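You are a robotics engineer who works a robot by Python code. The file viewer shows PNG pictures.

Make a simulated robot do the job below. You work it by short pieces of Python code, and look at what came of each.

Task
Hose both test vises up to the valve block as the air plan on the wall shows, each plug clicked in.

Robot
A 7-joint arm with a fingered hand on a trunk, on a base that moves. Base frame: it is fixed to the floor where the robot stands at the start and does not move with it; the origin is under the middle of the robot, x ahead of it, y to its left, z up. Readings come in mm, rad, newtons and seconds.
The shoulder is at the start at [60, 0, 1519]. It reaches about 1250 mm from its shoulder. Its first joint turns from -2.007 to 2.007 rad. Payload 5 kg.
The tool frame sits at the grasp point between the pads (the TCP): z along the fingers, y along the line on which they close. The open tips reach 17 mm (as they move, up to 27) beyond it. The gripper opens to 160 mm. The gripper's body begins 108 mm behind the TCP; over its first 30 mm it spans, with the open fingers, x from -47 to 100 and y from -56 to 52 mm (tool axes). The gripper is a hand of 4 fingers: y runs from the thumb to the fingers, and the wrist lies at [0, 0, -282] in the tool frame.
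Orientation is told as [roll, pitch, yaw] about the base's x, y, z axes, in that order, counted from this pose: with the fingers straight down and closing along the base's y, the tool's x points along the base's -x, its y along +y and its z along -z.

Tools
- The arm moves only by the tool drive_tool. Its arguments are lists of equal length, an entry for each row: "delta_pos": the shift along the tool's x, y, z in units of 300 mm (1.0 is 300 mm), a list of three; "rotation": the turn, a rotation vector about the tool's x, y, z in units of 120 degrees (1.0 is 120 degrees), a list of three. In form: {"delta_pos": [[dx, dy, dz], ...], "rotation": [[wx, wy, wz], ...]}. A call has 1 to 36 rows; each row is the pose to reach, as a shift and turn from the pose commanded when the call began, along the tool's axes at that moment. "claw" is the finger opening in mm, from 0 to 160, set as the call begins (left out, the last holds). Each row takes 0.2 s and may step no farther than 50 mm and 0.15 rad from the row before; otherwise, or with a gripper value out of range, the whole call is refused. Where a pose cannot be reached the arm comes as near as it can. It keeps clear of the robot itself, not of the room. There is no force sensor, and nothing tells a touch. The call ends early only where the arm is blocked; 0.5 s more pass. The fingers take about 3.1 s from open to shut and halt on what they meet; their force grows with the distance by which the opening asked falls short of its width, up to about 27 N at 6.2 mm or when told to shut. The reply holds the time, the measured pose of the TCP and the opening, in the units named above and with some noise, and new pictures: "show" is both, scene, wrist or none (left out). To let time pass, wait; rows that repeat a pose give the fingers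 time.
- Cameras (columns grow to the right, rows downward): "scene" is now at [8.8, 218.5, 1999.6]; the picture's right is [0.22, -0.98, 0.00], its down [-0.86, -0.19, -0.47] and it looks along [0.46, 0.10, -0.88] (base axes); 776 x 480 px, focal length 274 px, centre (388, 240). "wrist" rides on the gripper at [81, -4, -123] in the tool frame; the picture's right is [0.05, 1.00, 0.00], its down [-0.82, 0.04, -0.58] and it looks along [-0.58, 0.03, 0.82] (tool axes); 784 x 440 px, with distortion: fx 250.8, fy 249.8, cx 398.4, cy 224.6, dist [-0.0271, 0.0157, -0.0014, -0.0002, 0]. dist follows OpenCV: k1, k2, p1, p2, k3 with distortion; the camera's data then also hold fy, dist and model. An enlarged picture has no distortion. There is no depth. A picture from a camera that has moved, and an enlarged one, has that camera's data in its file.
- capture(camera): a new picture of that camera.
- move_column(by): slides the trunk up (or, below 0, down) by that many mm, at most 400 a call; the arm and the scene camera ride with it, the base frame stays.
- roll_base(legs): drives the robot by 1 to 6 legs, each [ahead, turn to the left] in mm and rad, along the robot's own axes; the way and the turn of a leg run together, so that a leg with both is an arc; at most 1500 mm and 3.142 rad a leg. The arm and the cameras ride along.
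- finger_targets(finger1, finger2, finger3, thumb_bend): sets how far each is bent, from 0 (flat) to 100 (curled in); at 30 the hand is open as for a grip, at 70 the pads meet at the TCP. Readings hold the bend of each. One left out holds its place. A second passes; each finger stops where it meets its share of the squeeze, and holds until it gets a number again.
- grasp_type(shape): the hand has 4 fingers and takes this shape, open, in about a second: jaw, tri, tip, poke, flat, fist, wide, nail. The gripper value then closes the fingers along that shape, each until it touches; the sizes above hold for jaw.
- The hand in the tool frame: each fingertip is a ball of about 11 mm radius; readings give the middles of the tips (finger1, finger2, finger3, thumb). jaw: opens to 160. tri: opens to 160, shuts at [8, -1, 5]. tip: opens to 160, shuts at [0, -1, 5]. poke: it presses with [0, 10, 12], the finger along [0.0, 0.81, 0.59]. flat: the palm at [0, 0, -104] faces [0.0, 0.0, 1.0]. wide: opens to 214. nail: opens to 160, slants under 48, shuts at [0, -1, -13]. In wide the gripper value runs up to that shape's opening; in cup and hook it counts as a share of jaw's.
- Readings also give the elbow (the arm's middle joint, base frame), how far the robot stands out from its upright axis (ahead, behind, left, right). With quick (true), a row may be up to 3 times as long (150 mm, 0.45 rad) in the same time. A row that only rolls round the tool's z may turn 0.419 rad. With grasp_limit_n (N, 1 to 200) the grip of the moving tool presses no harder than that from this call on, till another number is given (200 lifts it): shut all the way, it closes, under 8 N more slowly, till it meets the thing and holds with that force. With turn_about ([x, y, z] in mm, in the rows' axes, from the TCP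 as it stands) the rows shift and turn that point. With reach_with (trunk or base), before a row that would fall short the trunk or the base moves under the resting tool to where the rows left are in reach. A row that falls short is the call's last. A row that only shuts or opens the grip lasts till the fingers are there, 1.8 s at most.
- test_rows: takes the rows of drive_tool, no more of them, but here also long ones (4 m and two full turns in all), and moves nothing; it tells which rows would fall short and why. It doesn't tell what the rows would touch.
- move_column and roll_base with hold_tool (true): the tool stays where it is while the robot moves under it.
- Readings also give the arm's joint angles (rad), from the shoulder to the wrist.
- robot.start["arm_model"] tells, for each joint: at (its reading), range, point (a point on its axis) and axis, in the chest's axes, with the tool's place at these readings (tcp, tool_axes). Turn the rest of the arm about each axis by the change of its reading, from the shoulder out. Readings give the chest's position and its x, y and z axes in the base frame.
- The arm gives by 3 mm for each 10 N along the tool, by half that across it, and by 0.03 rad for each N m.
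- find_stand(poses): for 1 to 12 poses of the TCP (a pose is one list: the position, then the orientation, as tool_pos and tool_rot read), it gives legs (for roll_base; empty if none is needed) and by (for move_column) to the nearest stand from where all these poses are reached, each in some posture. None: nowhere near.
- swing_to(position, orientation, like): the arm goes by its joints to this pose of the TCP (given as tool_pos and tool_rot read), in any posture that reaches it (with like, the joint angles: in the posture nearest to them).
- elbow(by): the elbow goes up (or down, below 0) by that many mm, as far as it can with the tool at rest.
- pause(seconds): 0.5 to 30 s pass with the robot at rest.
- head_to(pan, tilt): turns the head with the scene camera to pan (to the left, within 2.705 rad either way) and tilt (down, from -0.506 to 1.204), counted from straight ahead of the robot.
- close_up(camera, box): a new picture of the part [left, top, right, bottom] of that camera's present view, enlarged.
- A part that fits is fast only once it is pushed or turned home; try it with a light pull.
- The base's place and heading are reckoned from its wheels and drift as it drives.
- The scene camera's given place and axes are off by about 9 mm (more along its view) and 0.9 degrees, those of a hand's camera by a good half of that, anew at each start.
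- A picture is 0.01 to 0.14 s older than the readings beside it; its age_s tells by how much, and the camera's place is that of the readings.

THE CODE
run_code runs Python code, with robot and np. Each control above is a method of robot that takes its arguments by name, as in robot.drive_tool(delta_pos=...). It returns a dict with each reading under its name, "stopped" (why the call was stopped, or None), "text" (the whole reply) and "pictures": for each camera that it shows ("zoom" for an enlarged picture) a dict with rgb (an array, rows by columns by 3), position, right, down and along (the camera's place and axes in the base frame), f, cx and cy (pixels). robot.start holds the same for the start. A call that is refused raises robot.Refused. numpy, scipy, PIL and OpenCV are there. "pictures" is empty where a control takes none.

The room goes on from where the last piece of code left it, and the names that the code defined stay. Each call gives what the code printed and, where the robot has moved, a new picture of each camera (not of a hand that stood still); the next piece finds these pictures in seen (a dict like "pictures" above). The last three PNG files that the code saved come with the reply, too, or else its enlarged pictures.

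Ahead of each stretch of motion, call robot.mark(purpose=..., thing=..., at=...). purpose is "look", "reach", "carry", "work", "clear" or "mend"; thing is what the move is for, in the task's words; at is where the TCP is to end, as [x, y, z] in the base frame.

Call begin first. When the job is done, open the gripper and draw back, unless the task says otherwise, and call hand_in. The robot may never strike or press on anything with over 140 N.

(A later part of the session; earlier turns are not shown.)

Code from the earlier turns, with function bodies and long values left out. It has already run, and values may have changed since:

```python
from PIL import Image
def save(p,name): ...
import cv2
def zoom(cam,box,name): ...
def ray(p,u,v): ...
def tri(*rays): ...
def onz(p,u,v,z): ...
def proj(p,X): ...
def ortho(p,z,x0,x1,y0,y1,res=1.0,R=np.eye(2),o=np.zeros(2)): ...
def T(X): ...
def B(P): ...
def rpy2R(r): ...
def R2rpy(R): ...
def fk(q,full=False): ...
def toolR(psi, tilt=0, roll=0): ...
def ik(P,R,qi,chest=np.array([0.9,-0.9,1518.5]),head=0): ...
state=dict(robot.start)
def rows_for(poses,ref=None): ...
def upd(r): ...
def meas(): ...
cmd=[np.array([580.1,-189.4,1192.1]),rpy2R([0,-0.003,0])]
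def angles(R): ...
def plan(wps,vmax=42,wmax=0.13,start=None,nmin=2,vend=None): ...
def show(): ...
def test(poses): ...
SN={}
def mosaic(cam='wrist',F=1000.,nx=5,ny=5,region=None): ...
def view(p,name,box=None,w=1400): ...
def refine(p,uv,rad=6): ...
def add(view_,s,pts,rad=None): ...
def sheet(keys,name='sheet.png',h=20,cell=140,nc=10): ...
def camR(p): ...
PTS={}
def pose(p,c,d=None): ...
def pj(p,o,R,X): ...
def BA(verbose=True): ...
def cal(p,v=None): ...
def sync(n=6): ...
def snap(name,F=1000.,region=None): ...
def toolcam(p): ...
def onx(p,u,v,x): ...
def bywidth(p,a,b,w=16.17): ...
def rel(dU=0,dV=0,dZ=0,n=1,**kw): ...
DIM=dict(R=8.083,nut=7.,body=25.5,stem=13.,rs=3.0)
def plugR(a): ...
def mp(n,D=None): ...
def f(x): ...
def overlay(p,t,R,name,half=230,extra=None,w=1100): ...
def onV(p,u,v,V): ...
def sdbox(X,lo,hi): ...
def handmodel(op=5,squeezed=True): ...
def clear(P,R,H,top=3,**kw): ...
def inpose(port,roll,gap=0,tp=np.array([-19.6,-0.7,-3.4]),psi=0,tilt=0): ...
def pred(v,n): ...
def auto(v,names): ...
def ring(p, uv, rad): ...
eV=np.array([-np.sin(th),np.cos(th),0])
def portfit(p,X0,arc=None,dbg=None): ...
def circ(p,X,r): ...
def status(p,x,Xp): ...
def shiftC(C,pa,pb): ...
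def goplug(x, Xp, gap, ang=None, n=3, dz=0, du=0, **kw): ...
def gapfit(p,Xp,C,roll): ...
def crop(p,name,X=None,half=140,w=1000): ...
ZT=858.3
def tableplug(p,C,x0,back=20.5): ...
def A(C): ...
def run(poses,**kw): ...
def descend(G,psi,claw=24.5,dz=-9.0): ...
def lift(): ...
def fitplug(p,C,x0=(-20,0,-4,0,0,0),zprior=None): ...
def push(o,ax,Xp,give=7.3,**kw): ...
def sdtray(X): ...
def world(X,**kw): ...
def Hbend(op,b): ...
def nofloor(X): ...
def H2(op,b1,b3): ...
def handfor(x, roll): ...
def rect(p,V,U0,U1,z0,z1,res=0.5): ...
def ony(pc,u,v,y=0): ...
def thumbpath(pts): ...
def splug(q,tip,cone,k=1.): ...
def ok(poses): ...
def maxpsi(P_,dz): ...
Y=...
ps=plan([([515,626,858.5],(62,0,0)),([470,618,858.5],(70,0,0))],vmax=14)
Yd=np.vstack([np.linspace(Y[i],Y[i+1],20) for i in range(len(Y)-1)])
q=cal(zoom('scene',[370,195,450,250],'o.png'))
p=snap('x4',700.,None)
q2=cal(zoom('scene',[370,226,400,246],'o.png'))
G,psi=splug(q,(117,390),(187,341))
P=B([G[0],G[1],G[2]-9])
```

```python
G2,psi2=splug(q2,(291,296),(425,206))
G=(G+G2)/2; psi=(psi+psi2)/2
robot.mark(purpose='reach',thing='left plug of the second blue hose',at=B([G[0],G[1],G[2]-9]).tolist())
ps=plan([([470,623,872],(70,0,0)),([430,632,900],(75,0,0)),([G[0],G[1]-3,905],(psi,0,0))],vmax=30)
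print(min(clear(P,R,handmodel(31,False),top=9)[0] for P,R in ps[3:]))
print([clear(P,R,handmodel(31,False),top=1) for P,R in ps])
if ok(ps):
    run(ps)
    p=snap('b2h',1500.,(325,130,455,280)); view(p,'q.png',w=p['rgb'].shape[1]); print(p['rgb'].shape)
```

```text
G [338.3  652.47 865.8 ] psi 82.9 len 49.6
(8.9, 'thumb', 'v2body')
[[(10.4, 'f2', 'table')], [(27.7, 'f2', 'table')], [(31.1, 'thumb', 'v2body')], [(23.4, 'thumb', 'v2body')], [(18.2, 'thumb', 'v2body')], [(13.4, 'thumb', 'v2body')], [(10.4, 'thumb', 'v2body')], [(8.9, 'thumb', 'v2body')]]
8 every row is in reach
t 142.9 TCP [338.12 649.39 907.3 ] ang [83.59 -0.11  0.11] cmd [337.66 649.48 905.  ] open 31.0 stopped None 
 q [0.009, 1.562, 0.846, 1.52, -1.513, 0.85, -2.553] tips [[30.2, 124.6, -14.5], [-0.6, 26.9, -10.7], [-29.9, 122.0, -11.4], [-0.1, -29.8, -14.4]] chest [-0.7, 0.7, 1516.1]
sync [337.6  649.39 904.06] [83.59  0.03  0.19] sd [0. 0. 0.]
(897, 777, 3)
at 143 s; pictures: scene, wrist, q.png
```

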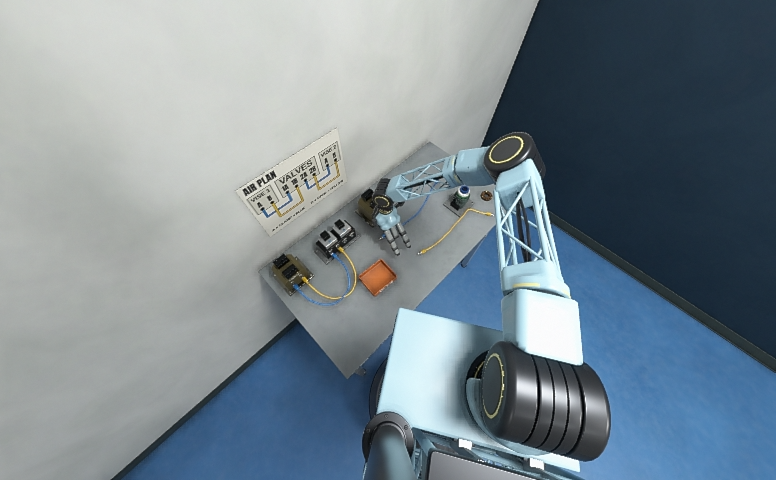

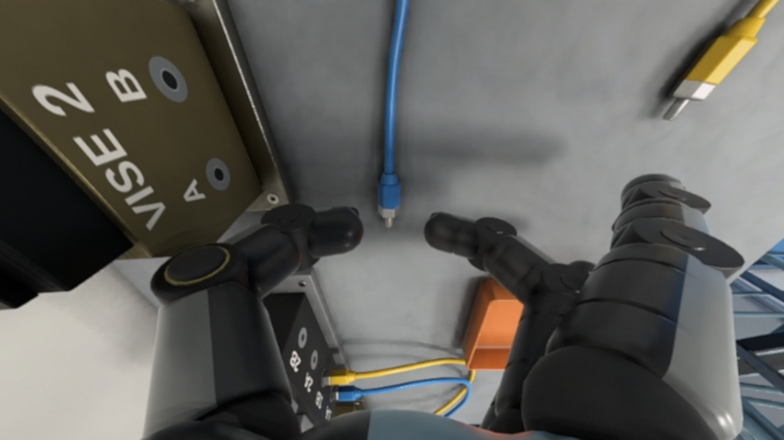

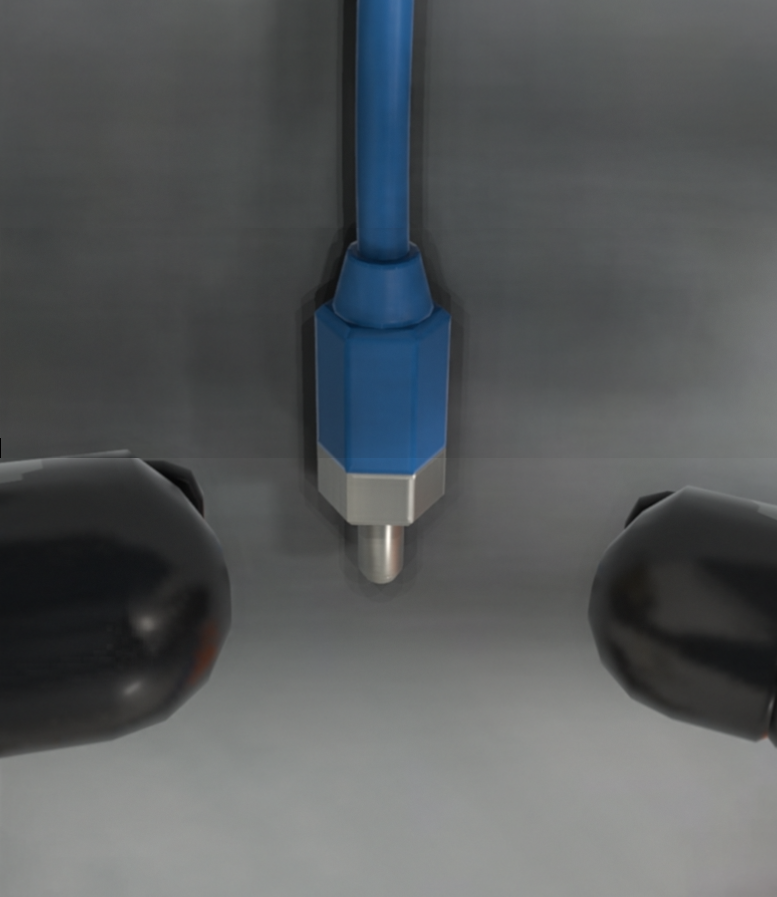

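```python
print(DIM)
C={'rL':(315,313),'rTL':(346,333),'rTR':(418,335),'rR':(451,317),'nL':(317,444),'nTL':(347,473),'nTR':(414,475),'nR':(446,449),'fL':(318,488),'fTL':(347,524),'fTR':(410,526),'fR':(444,493),'tip':(380,563)}
x=fitplug(p,A(C),x0=(-20,0,38,0,0,0)); G,psi,x=tableplug(p,A(C),x)
print(clear(B([G[0],G[1],G[2]-9]),toolR(psi),handmodel(24.5,False),top=7))
```

```text
{'R': 8.083, 'nut': np.float64(7.202610284640328), 'body': np.float64(25.07791842578292), 'stem': np.float64(13.71813197602002), 'rs': 3.0}
plug [-20.77  -3.49  38.62  -1.04   1.68  -0.1 ] sd [0.68 0.1  1.06 0.29 0.74 0.8 ] rms 1.87
grasp [337.92 653.11 865.2 ] psi 84.6 roll -0.1 pitch 1.5
[(-1.1, 'f2', 'table'), (-0.9, 'thumb', 'table'), (1.2, 'f1', 'table'), (1.2, 'f3', 'table'), (6.3, 'thumb', 'v2body'), (13.0, 'thumb', 'v2plate'), (27.4, 'thumb', 'v2jaw')]
at 143 s; pictures: none, as the robot has not moved
```

```python
descend(G,psi)
robot.mark(purpose='carry',thing='second blue hose plug to valve port 2A',at=inpose('p2A',33)[0].tolist())
P,R=cmd[0].copy(),cmd[1].copy()
run([(P+[0,0,z]-eV*z*0.15,R) for z in (-0.3,-0.1,0.2,0.4,3,10,18,26,36,46)],claw=0,grasp_limit_n=20)
p=snap('b2g',1500.,(325,170,455,310)); view(p,'q.png',w=p['rgb'].shape[1]); print(p['rgb'].shape)
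```

```text
t 144.6 TCP [340.16 653.85 858.9 ] ang [84.62  0.23 -0.06] cmd [337.92 653.11 856.2 ] open 23.8 stopped None 
 q [-0.014, 1.642, 0.827, 1.431, -1.538, 0.82, -2.599] tips [[29.3, 125.0, -15.0], [0.8, 22.4, -12.5], [-29.4, 123.0, -13.4], [-0.2, -24.9, -13.8]] chest [1.0, 0.7, 1516.4]
t 147.1 TCP [340.23 646.22 903.9 ] ang [84.62  0.23 -0.17] cmd [337.92 646.21 902.2 ] open 4.2 stopped None 
 q [0.016, 1.562, 0.843, 1.529, -1.518, 0.84, -2.569] tips [[30.2, 105.7, -0.9], [0.3, 11.6, -11.4], [-30.0, 105.3, -1.3], [-0.7, -17.2, -13.9]] chest [-0.7, -0.4, 1515.3]
sync [338.16 647.18 903.64] [84.61  0.25 -0.19] sd [0. 0. 0.]
(837, 777, 3)
at 147 s; pictures: scene, wrist, q.png
```

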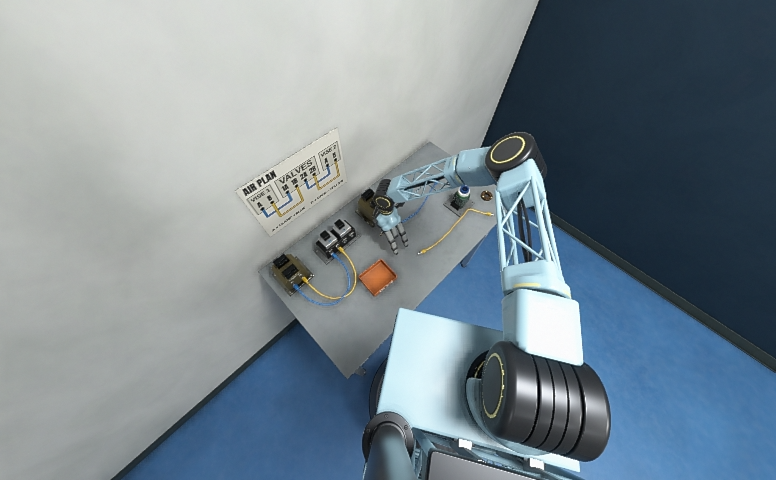

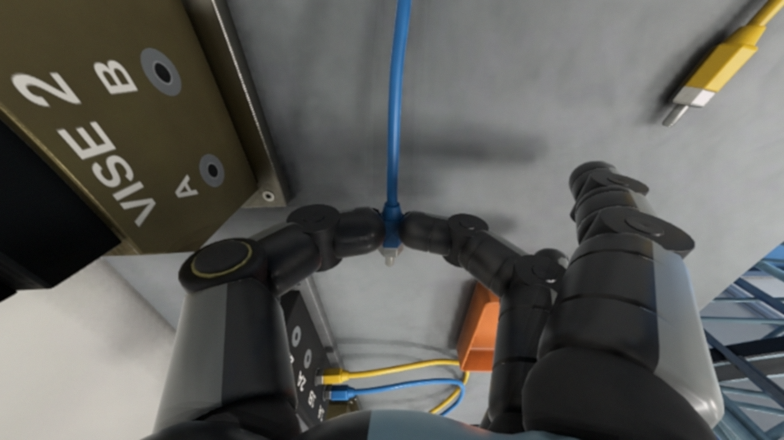

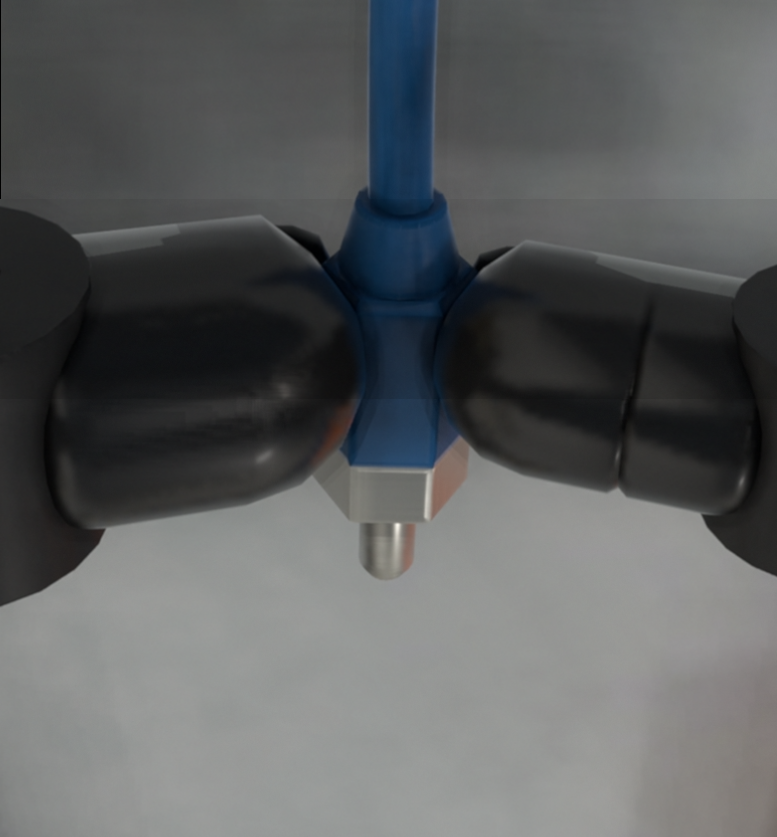

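```python
C={'rTL':(359,314),'rTR':(441,317),'nTL':(350,465),'nTR':(433,467),'nR':(469,438),'fTL':(351,520),'fTR':(430,521),'fR':(467,479),'fL':(316,478),'tip':(386,553)}
x=fitplug(p,A(C),x0=(-20,0,-4,0,0,0))
for roll in (25,30,33,36,40):
    for b in (26,0):
        print(roll,b,clear(*inpose('p2A',roll,1,tp=x[:3]),H2(5,b,b),top=4,plugs=['v1A','v1B','p1A','p1B']))
```

```text
plug [-25.18  -1.04   0.08   0.3    3.32   0.06] sd [1.3  0.12 1.43 0.41 0.87 1.03] rms 2.54
25 26 [(-12.3, 'f3', 'vb'), (-9.7, 'f3', 'valve114'), (9.3, 'f3', 'knob114'), (10.3, 'thumb', 'vb')]
25 0 [(10.3, 'f3', 'knob114'), (10.3, 'thumb', 'vb'), (11.6, 'f3', 'valve114'), (13.7, 'f2', 'vb')]
30 26 [(-9.3, 'f3', 'valve114'), (-4.8, 'f3', 'vb'), (9.6, 'f3', 'knob114'), (10.5, 'thumb', 'vb')]
30 0 [(10.5, 'thumb', 'vb'), (11.5, 'f3', 'knob114'), (13.8, 'f2', 'vb'), (17.1, 'f3', 'valve114')]
33 26 [(-9.0, 'f3', 'valve114'), (-0.5, 'f3', 'vb'), (9.8, 'f3', 'knob114'), (10.6, 'thumb', 'vb')]
33 0 [(10.6, 'thumb', 'vb'), (12.5, 'f3', 'knob114'), (13.9, 'f2', 'vb'), (19.5, 'f2', 'plugp1B')]
36 26 [(-8.7, 'f3', 'valve114'), (3.7, 'f3', 'vb'), (9.9, 'f3', 'knob114'), (10.7, 'thumb', 'vb')]
36 0 [(10.7, 'thumb', 'vb'), (13.8, 'f3', 'knob114'), (14.0, 'f2', 'vb'), (19.6, 'f3', 'knob193')]
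40 26 [(-8.2, 'f3', 'valve114'), (9.1, 'f3', 'vb'), (10.1, 'f3', 'knob114'), (10.4, 'f3', 'knob193')]
40 0 [(10.7, 'thumb', 'vb'), (14.0, 'f2', 'vb'), (16.0, 'f3', 'knob114'), (18.9, 'f3', 'knob193')]
at 147 s; pictures: none, as the robot has not moved
```

```python
box=(280,400,500,600)
im=p['rgb'][box[1]:box[3],box[0]:box[2]]; im=cv2.resize(im,None,fx=5,fy=5,interpolation=cv2.INTER_CUBIC); im=(255*(im/255.)**0.7).astype(np.uint8)
Image.fromarray(im).save('q.png')
print(list(SN.keys()))
```

```text
['s0', 'w0', 'w1', 'w2', 's2', 'w3', 'p3', 'p4', 'p5', 'p6', 'p7', 'w4', 'p8', 'p9', 'p10', 'p11', 'p12', 'p13', 'p14', 'p15', 'w5', 'q1', 'q2', 'q3', 'q4', 'q5', 'q6', 'q7', 'q8', 'q9', 'q10', 'r1', 'r2', 'r3', 'r4', 'r5', 'r6', 'r7', 't1', 't2', 't3', 't4', 't5', 't6', 't7', 't8', 'u1', 'u2', 'u3', 'u4', 'u5', 's5', 'v1', 'v2', 'x1', 'x2', 'x3', 'x4', 'b2h', 'b2g']
at 147 s; pictures: q.png
```

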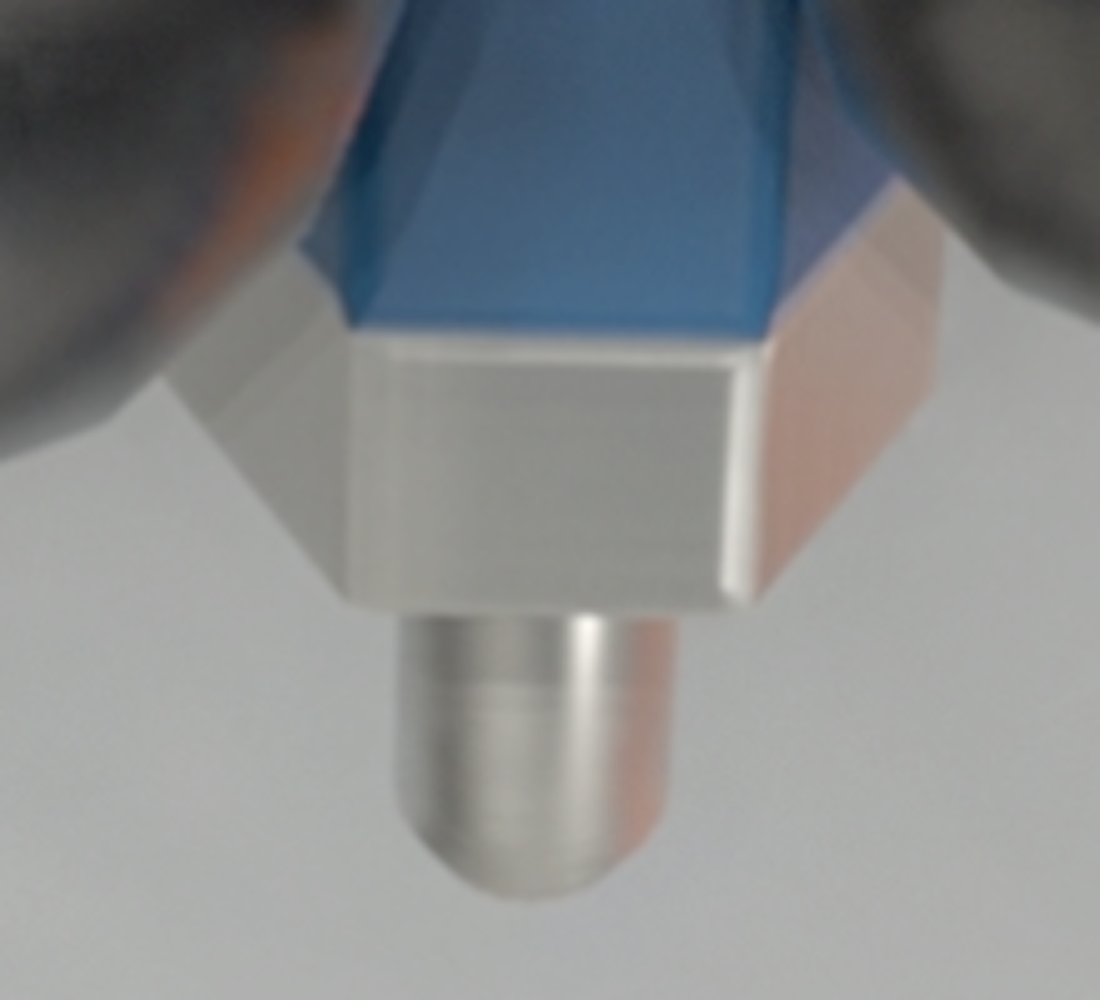

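```python
f5=lambda u,v:(280+u/5-0.4,400+v/5-0.4)
C={'nTL':f5(352,332),'nTR':f5(770,342),'fTL':f5(345,606),'fTR':f5(750,612),'fR':f5(940,388),'fL':f5(158,372),'tip':f5(533,765)}
x=fitplug(p,A(C),x0=(-20,0,-4,0,0,0))
x2=fitplug(p,A(C),x0=(-20,0,-4,0,0,0),zprior=(-4.4,0.5))
overlay(p,x2[:3],plugR(x2[3:]),'q.png');
```

```text
plug [-19.63  -1.24  -5.7   -0.11   0.16   1.48] sd [0.47 0.03 0.52 0.23 0.28 0.31] rms 0.37
plug [-20.44  -1.24  -4.8   -0.11   0.3    1.48] sd [0.27 0.04 0.29 0.23 0.28 0.31] rms 0.52
at 147 s; pictures: q.png
```

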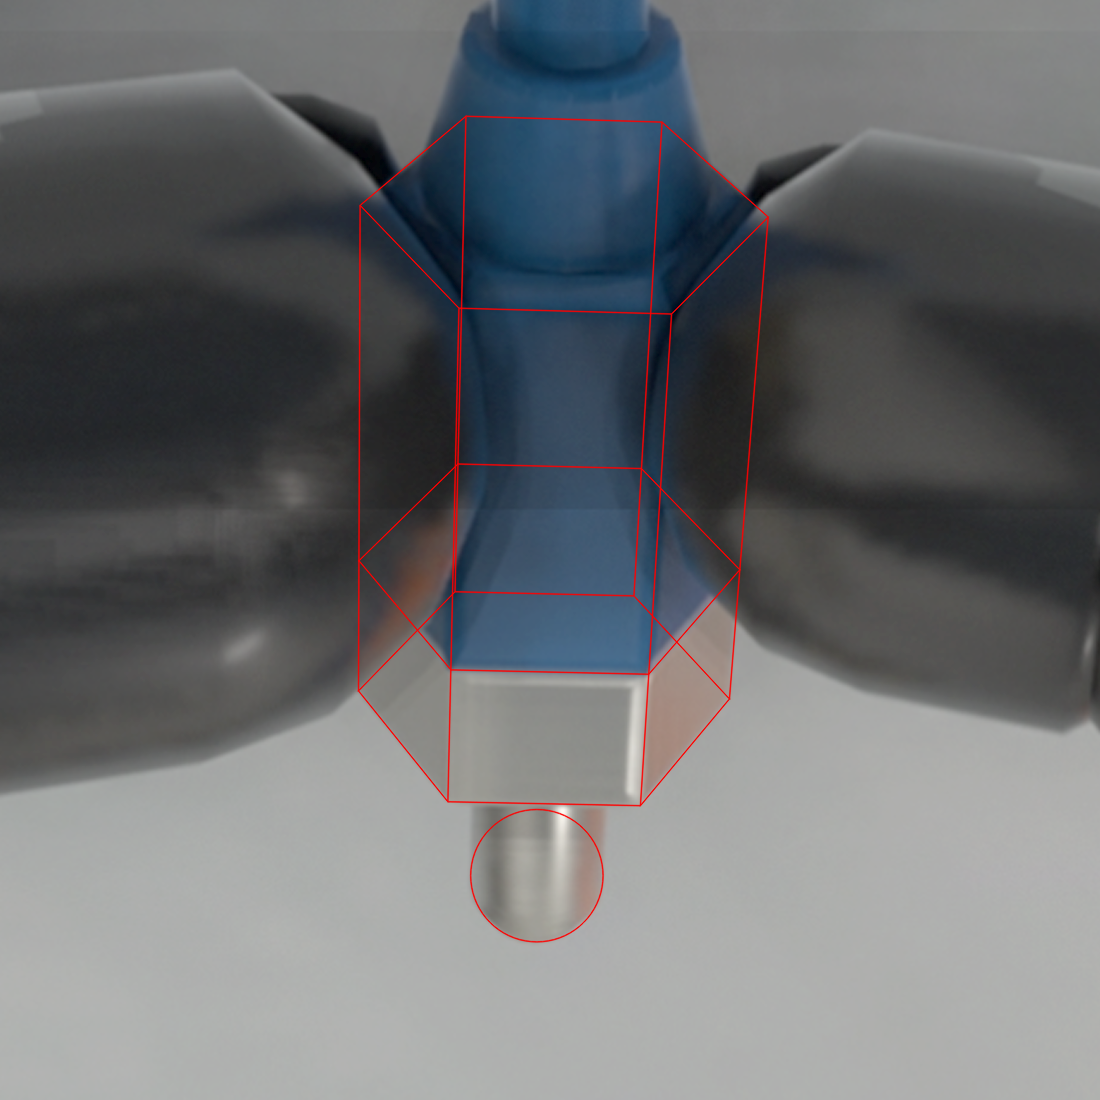

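```python
x=x2
R=handfor(x,31); Pg=PTS['p2A']-eV*30-R@x[:3]; print(T(Pg),angles(R))
g=T(Pg)
ps=plan([([280,650,915],(55,0,10)),([205,668,912],(18,0,26)),(g,tuple(angles(R)))],vmax=36,wmax=0.12)
for P,Rr in ps: print(T(P).round(0),angles(Rr).round(0),clear(P,Rr,H2(5,0,0),top=2,plugs=['v1A','v1B','p1A','p1B']))
print(ok(ps))
print(robot.test_rows(**rows_for(ps[-1:]+[(Pg+eV*38,R)],cmd))['text'])
```

```text
[169.76 689.89 901.29] [ 0.06 -0.31 31.  ]
[333. 647. 905.] [82.  0.  1.] [(20.6, 'thumb', 'v2body'), (29.2, 'thumb', 'v2jaw')]
[323. 647. 908.] [77.  0.  2.] [(20.7, 'thumb', 'v2body'), (31.3, 'thumb', 'v2jaw')]
[310. 648. 911.] [70.  0.  4.] [(21.9, 'thumb', 'v2body'), (34.5, 'thumb', 'v2jaw')]
[298. 649. 914.] [64.  0.  7.] [(24.1, 'thumb', 'v2body'), (38.5, 'thumb', 'v2jaw')]
[285. 650. 915.] [57.  0.  9.] [(27.2, 'thumb', 'v2body'), (43.1, 'thumb', 'v2jaw')]
[272. 651. 915.] [51. -0. 12.] [(31.1, 'thumb', 'v2body'), (48.3, 'thumb', 'v2jaw')]
[259. 653. 915.] [45. -0. 14.] [(35.6, 'thumb', 'v2body'), (53.5, 'thumb', 'table')]
[247. 655. 914.] [39. -0. 17.] [(40.9, 'thumb', 'v2body'), (52.2, 'thumb', 'table')]
[234. 659. 914.] [32. -0. 20.] [(46.9, 'thumb', 'v2body'), (50.7, 'thumb', 'table')]
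[221. 662. 913.] [26. -0. 23.] [(48.6, 'thumb', 'vb'), (49.0, 'thumb', 'table')]
[209. 667. 912.] [20. -0. 25.] [(44.9, 'thumb', 'vb'), (46.8, 'thumb', 'table')]
[196. 672. 910.] [13. -0. 27.] [(41.7, 'thumb', 'vb'), (42.7, 'f2', 'plugp1B')]
[183. 680. 906.] [ 7. -0. 29.] [(30.9, 'f2', 'plugp1B'), (37.8, 'thumb', 'vb')]
[174. 687. 903.] [ 2. -0. 30.] [(22.5, 'f2', 'plugp1B'), (32.1, 'f3', 'valve114')]
[170. 690. 901.] [ 0. -0. 31.] [(18.3, 'f2', 'plugp1B'), (26.8, 'f3', 'valve114')]
15 every row is in reach
True
every row is in reach
fingertips at the last pose, as now bent (base frame): [[440.0, 547.0, 956.0], [527.0, 528.0, 918.0], [471.0, 598.0, 956.0], [549.0, 514.0, 906.0]]
at 147 s; pictures: scene, wrist
```

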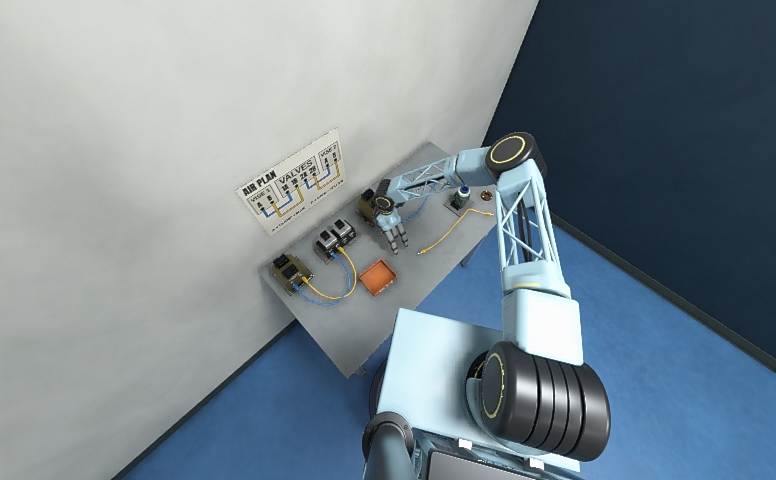

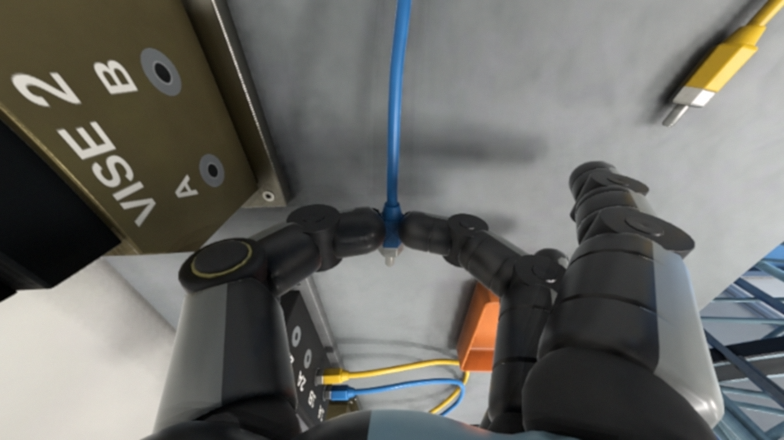

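```python
r=upd(robot.finger_targets(finger1=0,finger3=0)); print(r['bend'],r['opening'],r['fingertips'])
run(ps)
p=snap('b2a',1500.,(325,170,455,310)); view(p,'q.png',w=p['rgb'].shape[1])
Xp=portfit(p,PTS['p2A'])
overlay(p,x[:3],plugR(x[3:]),'o.png');
```

```text
[0.0, 73.0, 1.0, 59.0] 130.9 [[30.0, 125.9, -16.1], [0.3, 11.6, -11.4], [-30.4, 124.6, -13.7], [-0.7, -17.2, -13.9]]
t 151.7 TCP [170.77 689.92 902.3 ] ang [ 0.16 -0.29 30.94] cmd [169.76 689.89 901.29] open 131.7 stopped None 
 q [-0.017, 1.747, 1.0, 1.363, -0.981, 0.857, -1.543] tips [[30.3, 126.9, -17.2], [0.3, 11.6, -11.4], [-30.5, 125.8, -15.6], [-0.7, -17.2, -13.9]] chest [0.6, 0.5, 1512.8]
sync [170.24 690.28 901.61] [ 0.26 -0.33 30.84] sd [0. 0. 0.]
port [173.84 741.74 905.13] inliers 90 rms 0.03
at 152 s; pictures: scene, wrist, q.png, o.png
```

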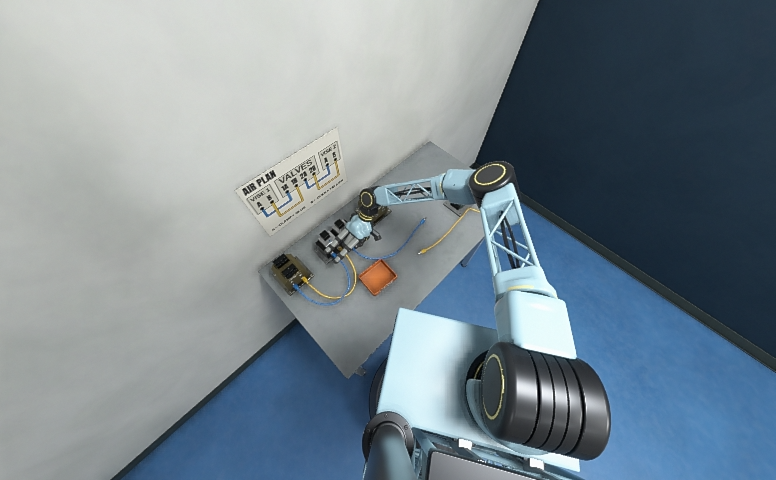

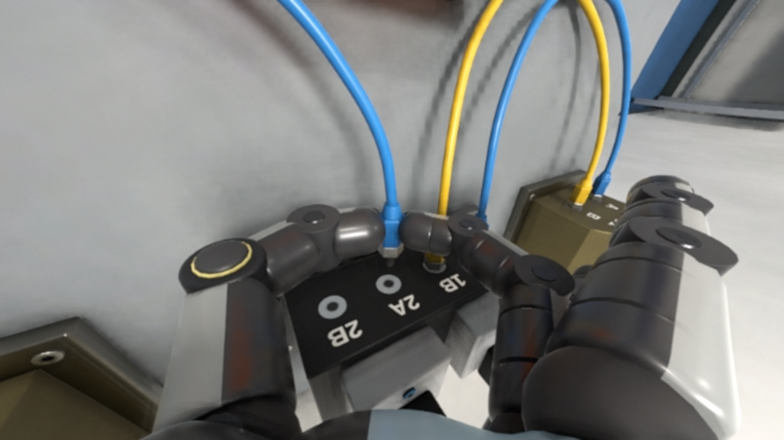

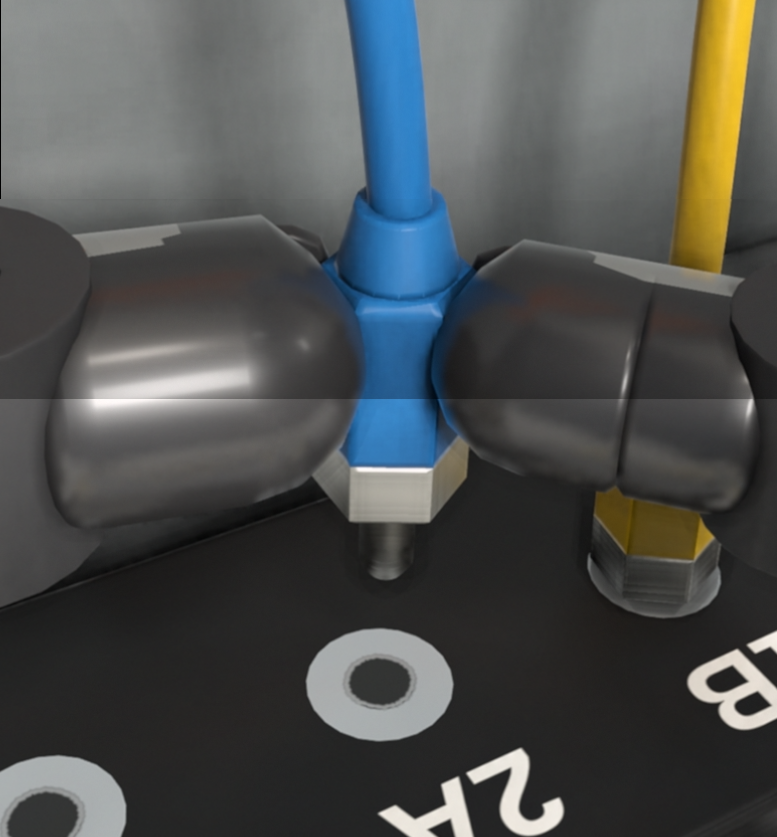

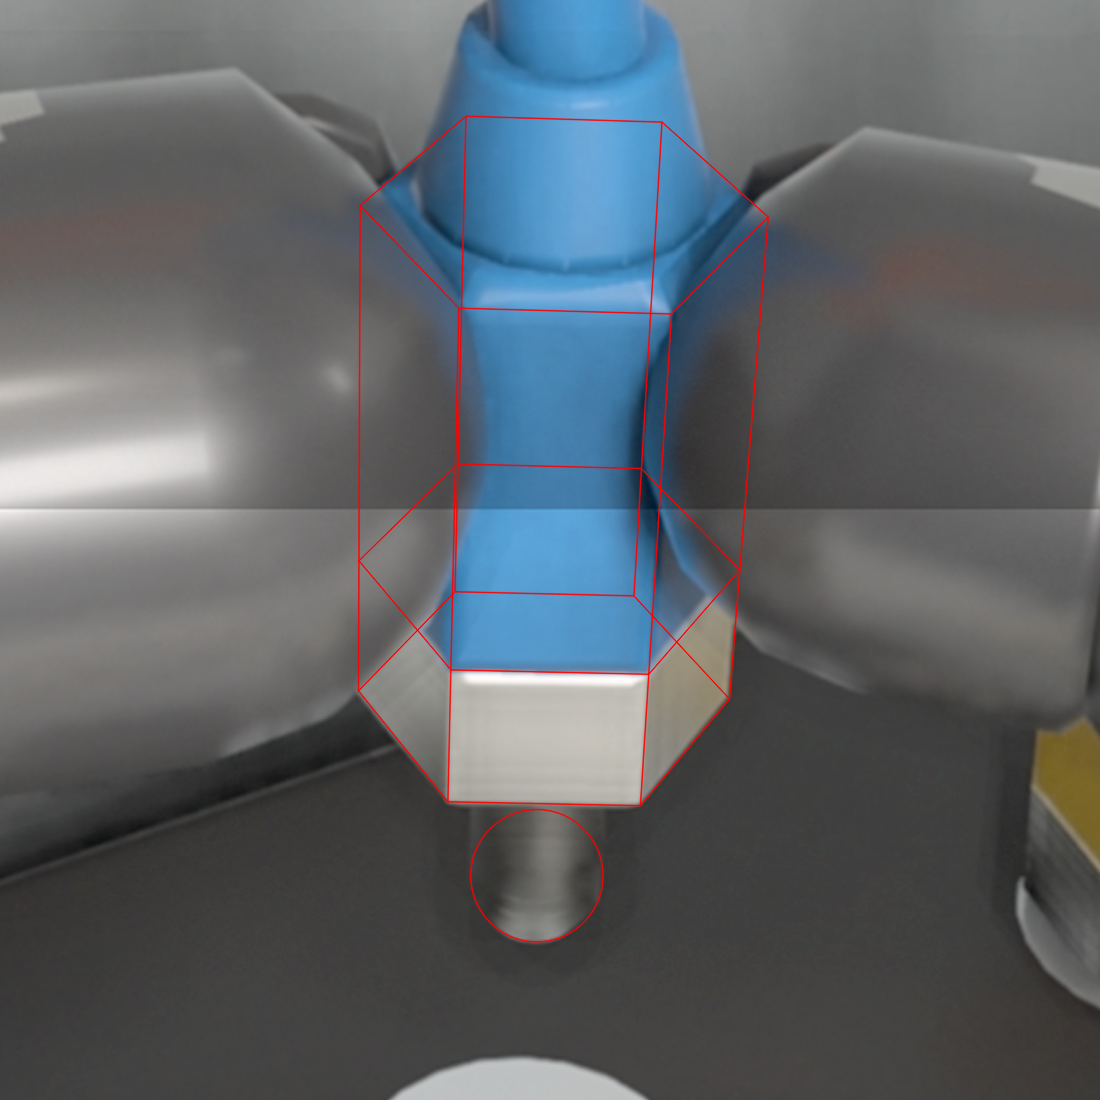

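```python
goplug(x,Xp,15.7,angles(R))
p=snap('b2b',1500.,(325,170,455,310)); Xp=portfit(p,Xp); o,ax=status(p,x,Xp)
crop(p,'c.png',Xp,half=150,w=800);
```

```text
move [ 0.1  15.3   0.16] [(12.4, 'f3', 'valve114'), (18.6, 'f3', 'knob114')]
t 152.9 TCP [170.67 704.02 901.9 ] ang [-0.24 -0.34 30.83] cmd [170.34 705.58 901.77] open 131.7 stopped None 
 q [-0.042, 1.756, 1.012, 1.316, -0.965, 0.873, -1.555] tips [[30.3, 126.9, -17.2], [0.3, 11.6, -11.4], [-30.5, 125.8, -15.6], [-0.7, -17.2, -13.9]] chest [0.2, 0.6, 1513.0]
sync [170.36 704.11 901.07] [-0.27 -0.37 30.95] sd [0. 0. 0.]
port [175.   740.01 904.34] inliers 82 rms 0.031
tip-port [-0.94 -1.74  0.06] nut-port [ -1.02 -15.46   0.07] yaw -0.33 pitch up -0.06
at 153 s; pictures: scene, wrist, c.png
```

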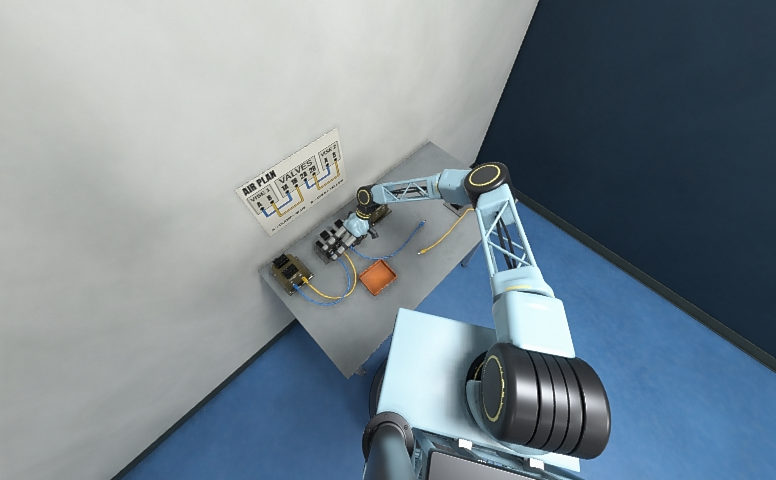

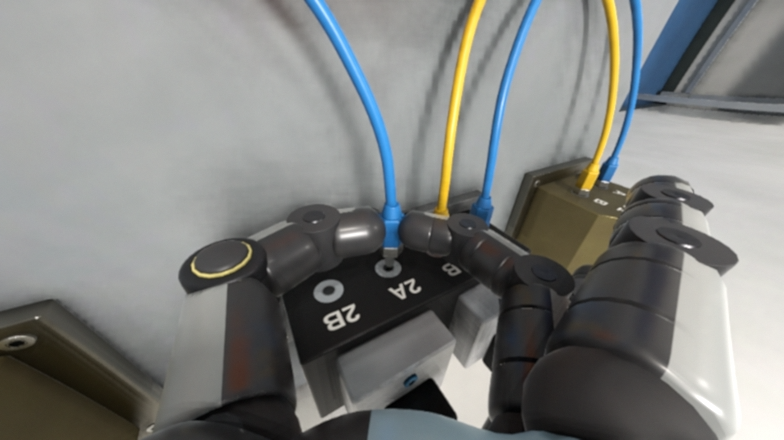

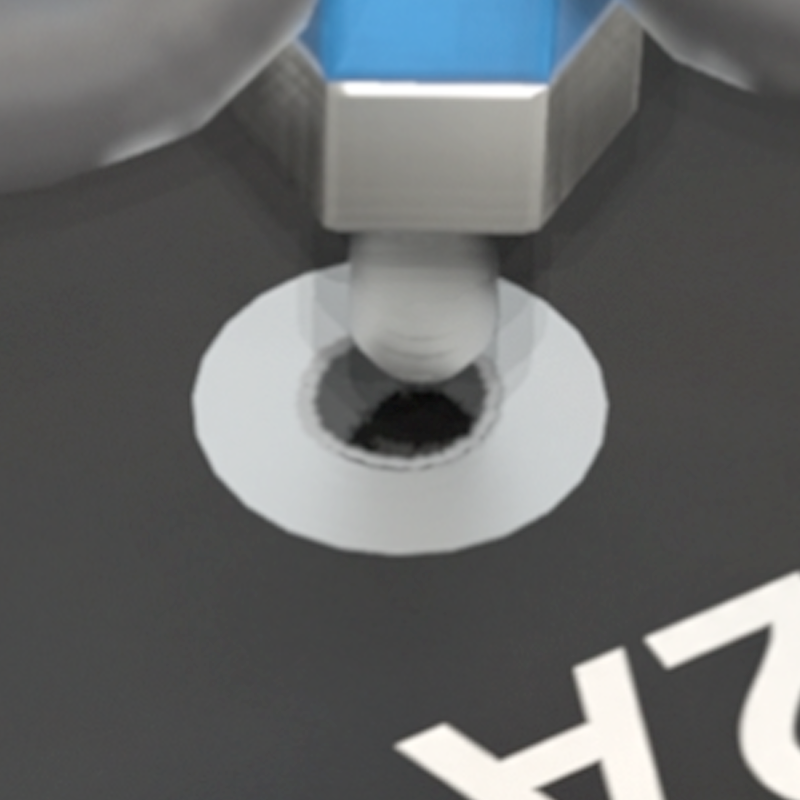

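```python
robot.mark(purpose='work',thing='press the blue plug into valve port 2A',at=(cmd[0]+eV*16).tolist())
L=push(o,ax,Xp,give=7.3)
cm=[cmd[0].copy(),cmd[1].copy()]
p=snap('b2c',1500.,(325,170,455,310)); cmd[0],cmd[1]=cm
view(p,'q.png',w=777)
Xp2=portfit(p,Xp)
crop(p,'c.png',Xp2,half=110,w=700);
```

```text
push 22.657791980299375 [-0.95 -3.46  0.06]
t 154.9 TCP [171.6  723.25 901.5 ] ang [-0.06 -0.46 30.83] cmd [171.31 726.77 901.01] open 131.3 stopped None 
 q [-0.077, 1.768, 1.028, 1.25, -0.946, 0.901, -1.581] tips [[30.3, 126.9, -17.2], [0.3, 11.6, -11.4], [-30.5, 125.8, -15.6], [-0.7, -17.2, -13.9]] chest [-0.3, -1.0, 1513.5]
sync [169.92 723.67 900.28] [-0.08 -0.28 30.84] sd [0. 0. 0.]
port [173.24 741.71 903.8 ] inliers 54 rms 0.041
at 155 s; pictures: scene, wrist, q.png, c.png
```

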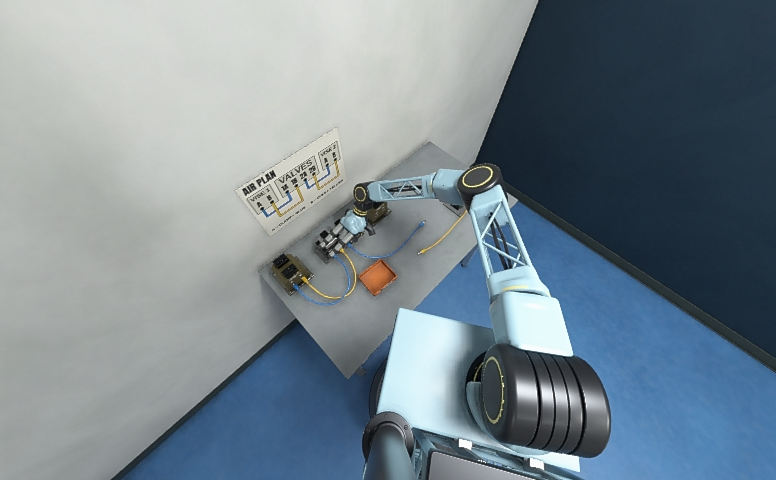

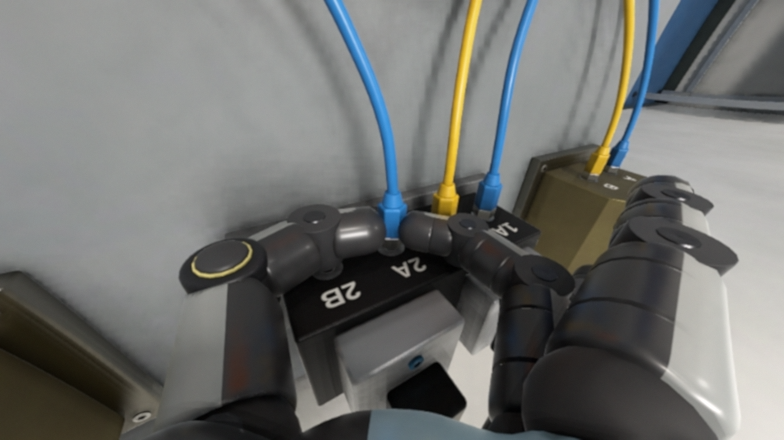

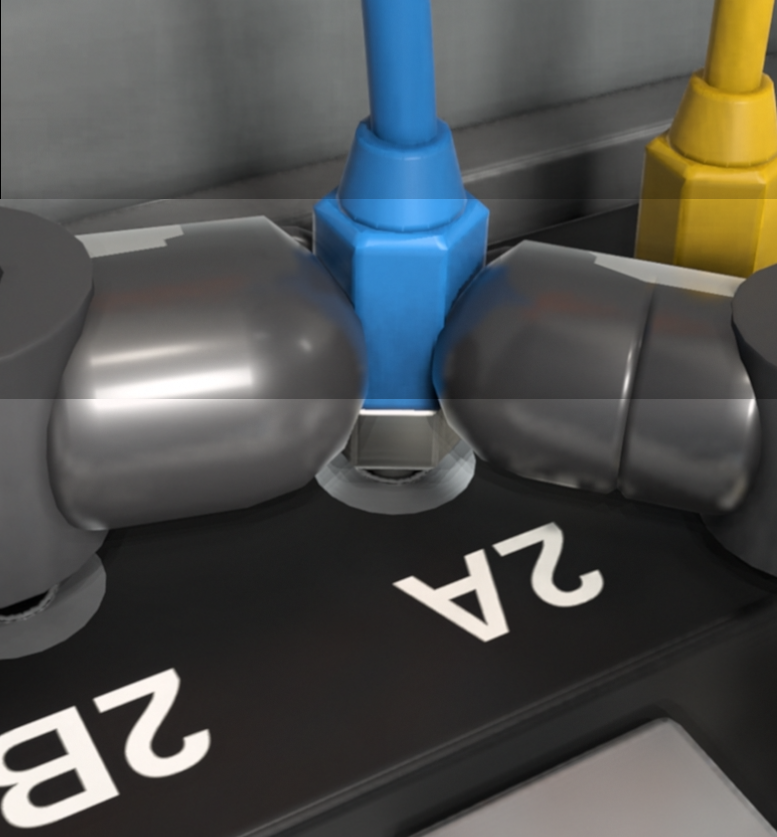

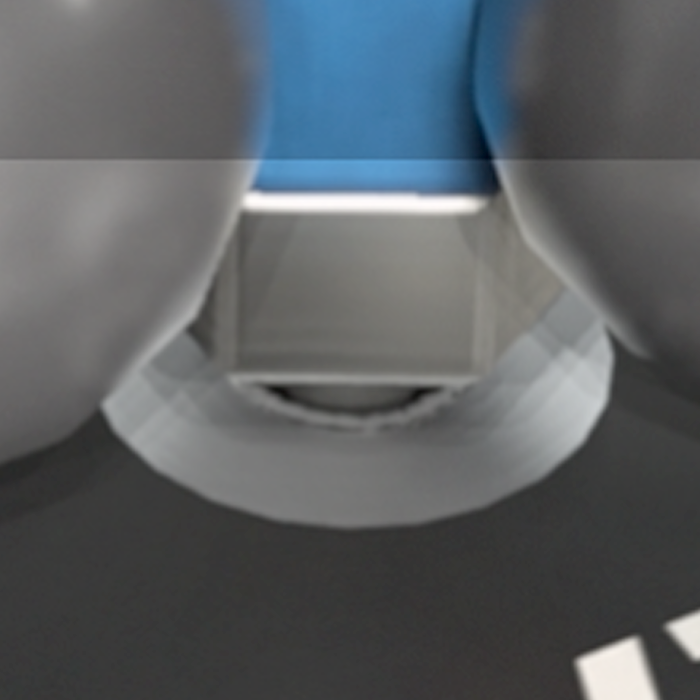

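```python
box=(290,170,510,530)
im=p['rgb'][box[1]:box[3],box[0]:box[2]]; im=cv2.resize(im,None,fx=3.5,fy=3.5,interpolation=cv2.INTER_CUBIC); im=(255*(im/255.)**0.7).astype(np.uint8)
Image.fromarray(im).save('q.png')
```

```text
at 155 s; pictures: q.png
```

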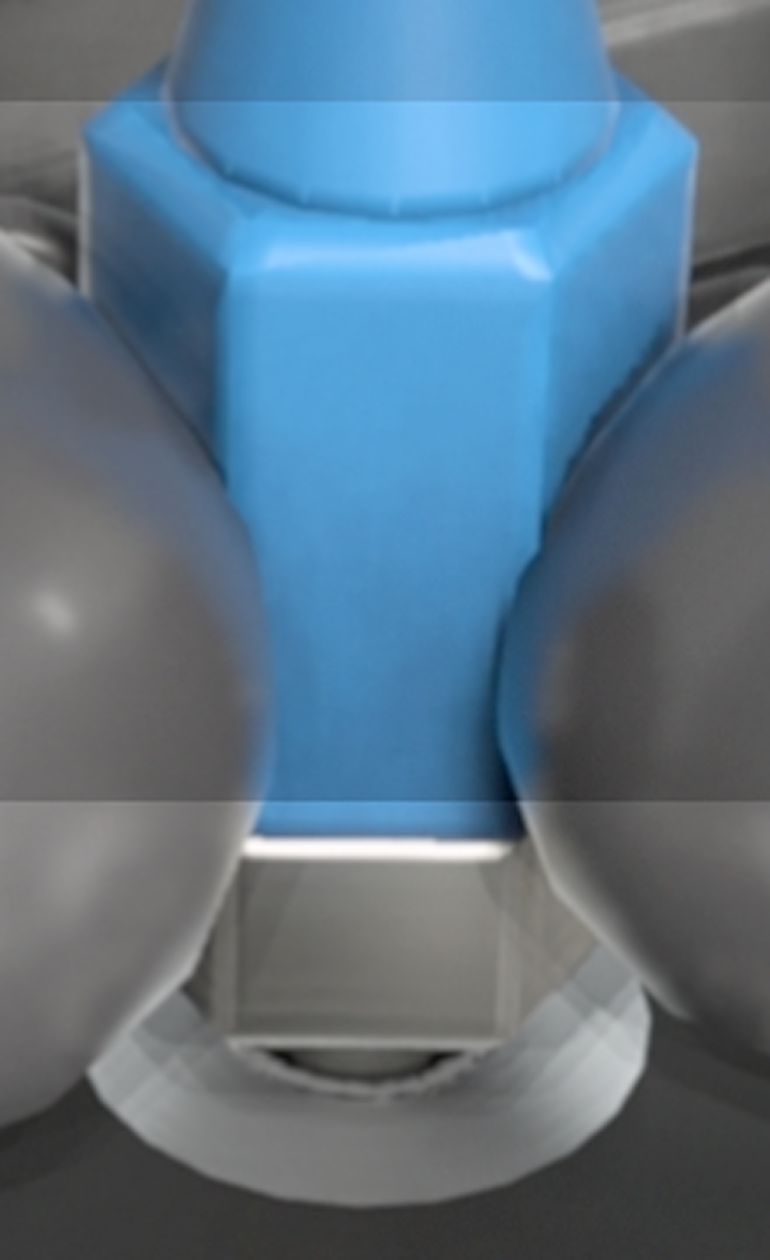

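```python
f35=lambda u,v:(290+u/3.5-0.36,170+v/3.5-0.36)
C={'rL':f35(82,135),'rTL':f35(228,272),'rTR':f35(550,280),'rR':f35(697,152),'nTR':f35(528,840),'fTL':f35(222,1040),'fTR':f35(510,1044)}
xs=fitplug(p,A(C),x0=(-14,0,-4,0,0,0)); status(p,xs,Xp2)
xs=fitplug(p,A(C),x0=(-14,0,-4,0,0,0),zprior=(-4.8,0.3)); status(p,xs,Xp2)
gapfit(p,Xp2,A(C),32)
print('port in tool',p['R'].T@(Xp2-p['P']),' before',SN['b2b']['R'].T@(Xp-SN['b2b']['P']))
overlay(p,xs[:3],plugR(xs[3:]),'q.png');
```

```text
plug [-13.88  -0.88  -4.22  -0.82   0.9    1.02] sd [0.28 0.07 0.31 0.15 0.36 0.42] rms 0.73
tip-port [-0.42  9.57 -0.2 ] nut-port [-0.38 -4.14 -0.42] yaw 0.16 pitch up 0.92
plug [-13.55  -0.89  -4.6   -0.81   0.65   1.05] sd [0.18 0.08 0.19 0.16 0.34 0.44] rms 0.77
tip-port [-0.24  9.24  0.07] nut-port [-0.17 -4.47 -0.09] yaw 0.28 pitch up 0.7
gap,roll,yaw,pitch [ 4.62 29.34  0.18  0.5 ] rms 0.8
port in tool [-18.03  -0.98  -4.78]  before [-35.9   -2.04  -5.31]
at 155 s; pictures: q.png
```

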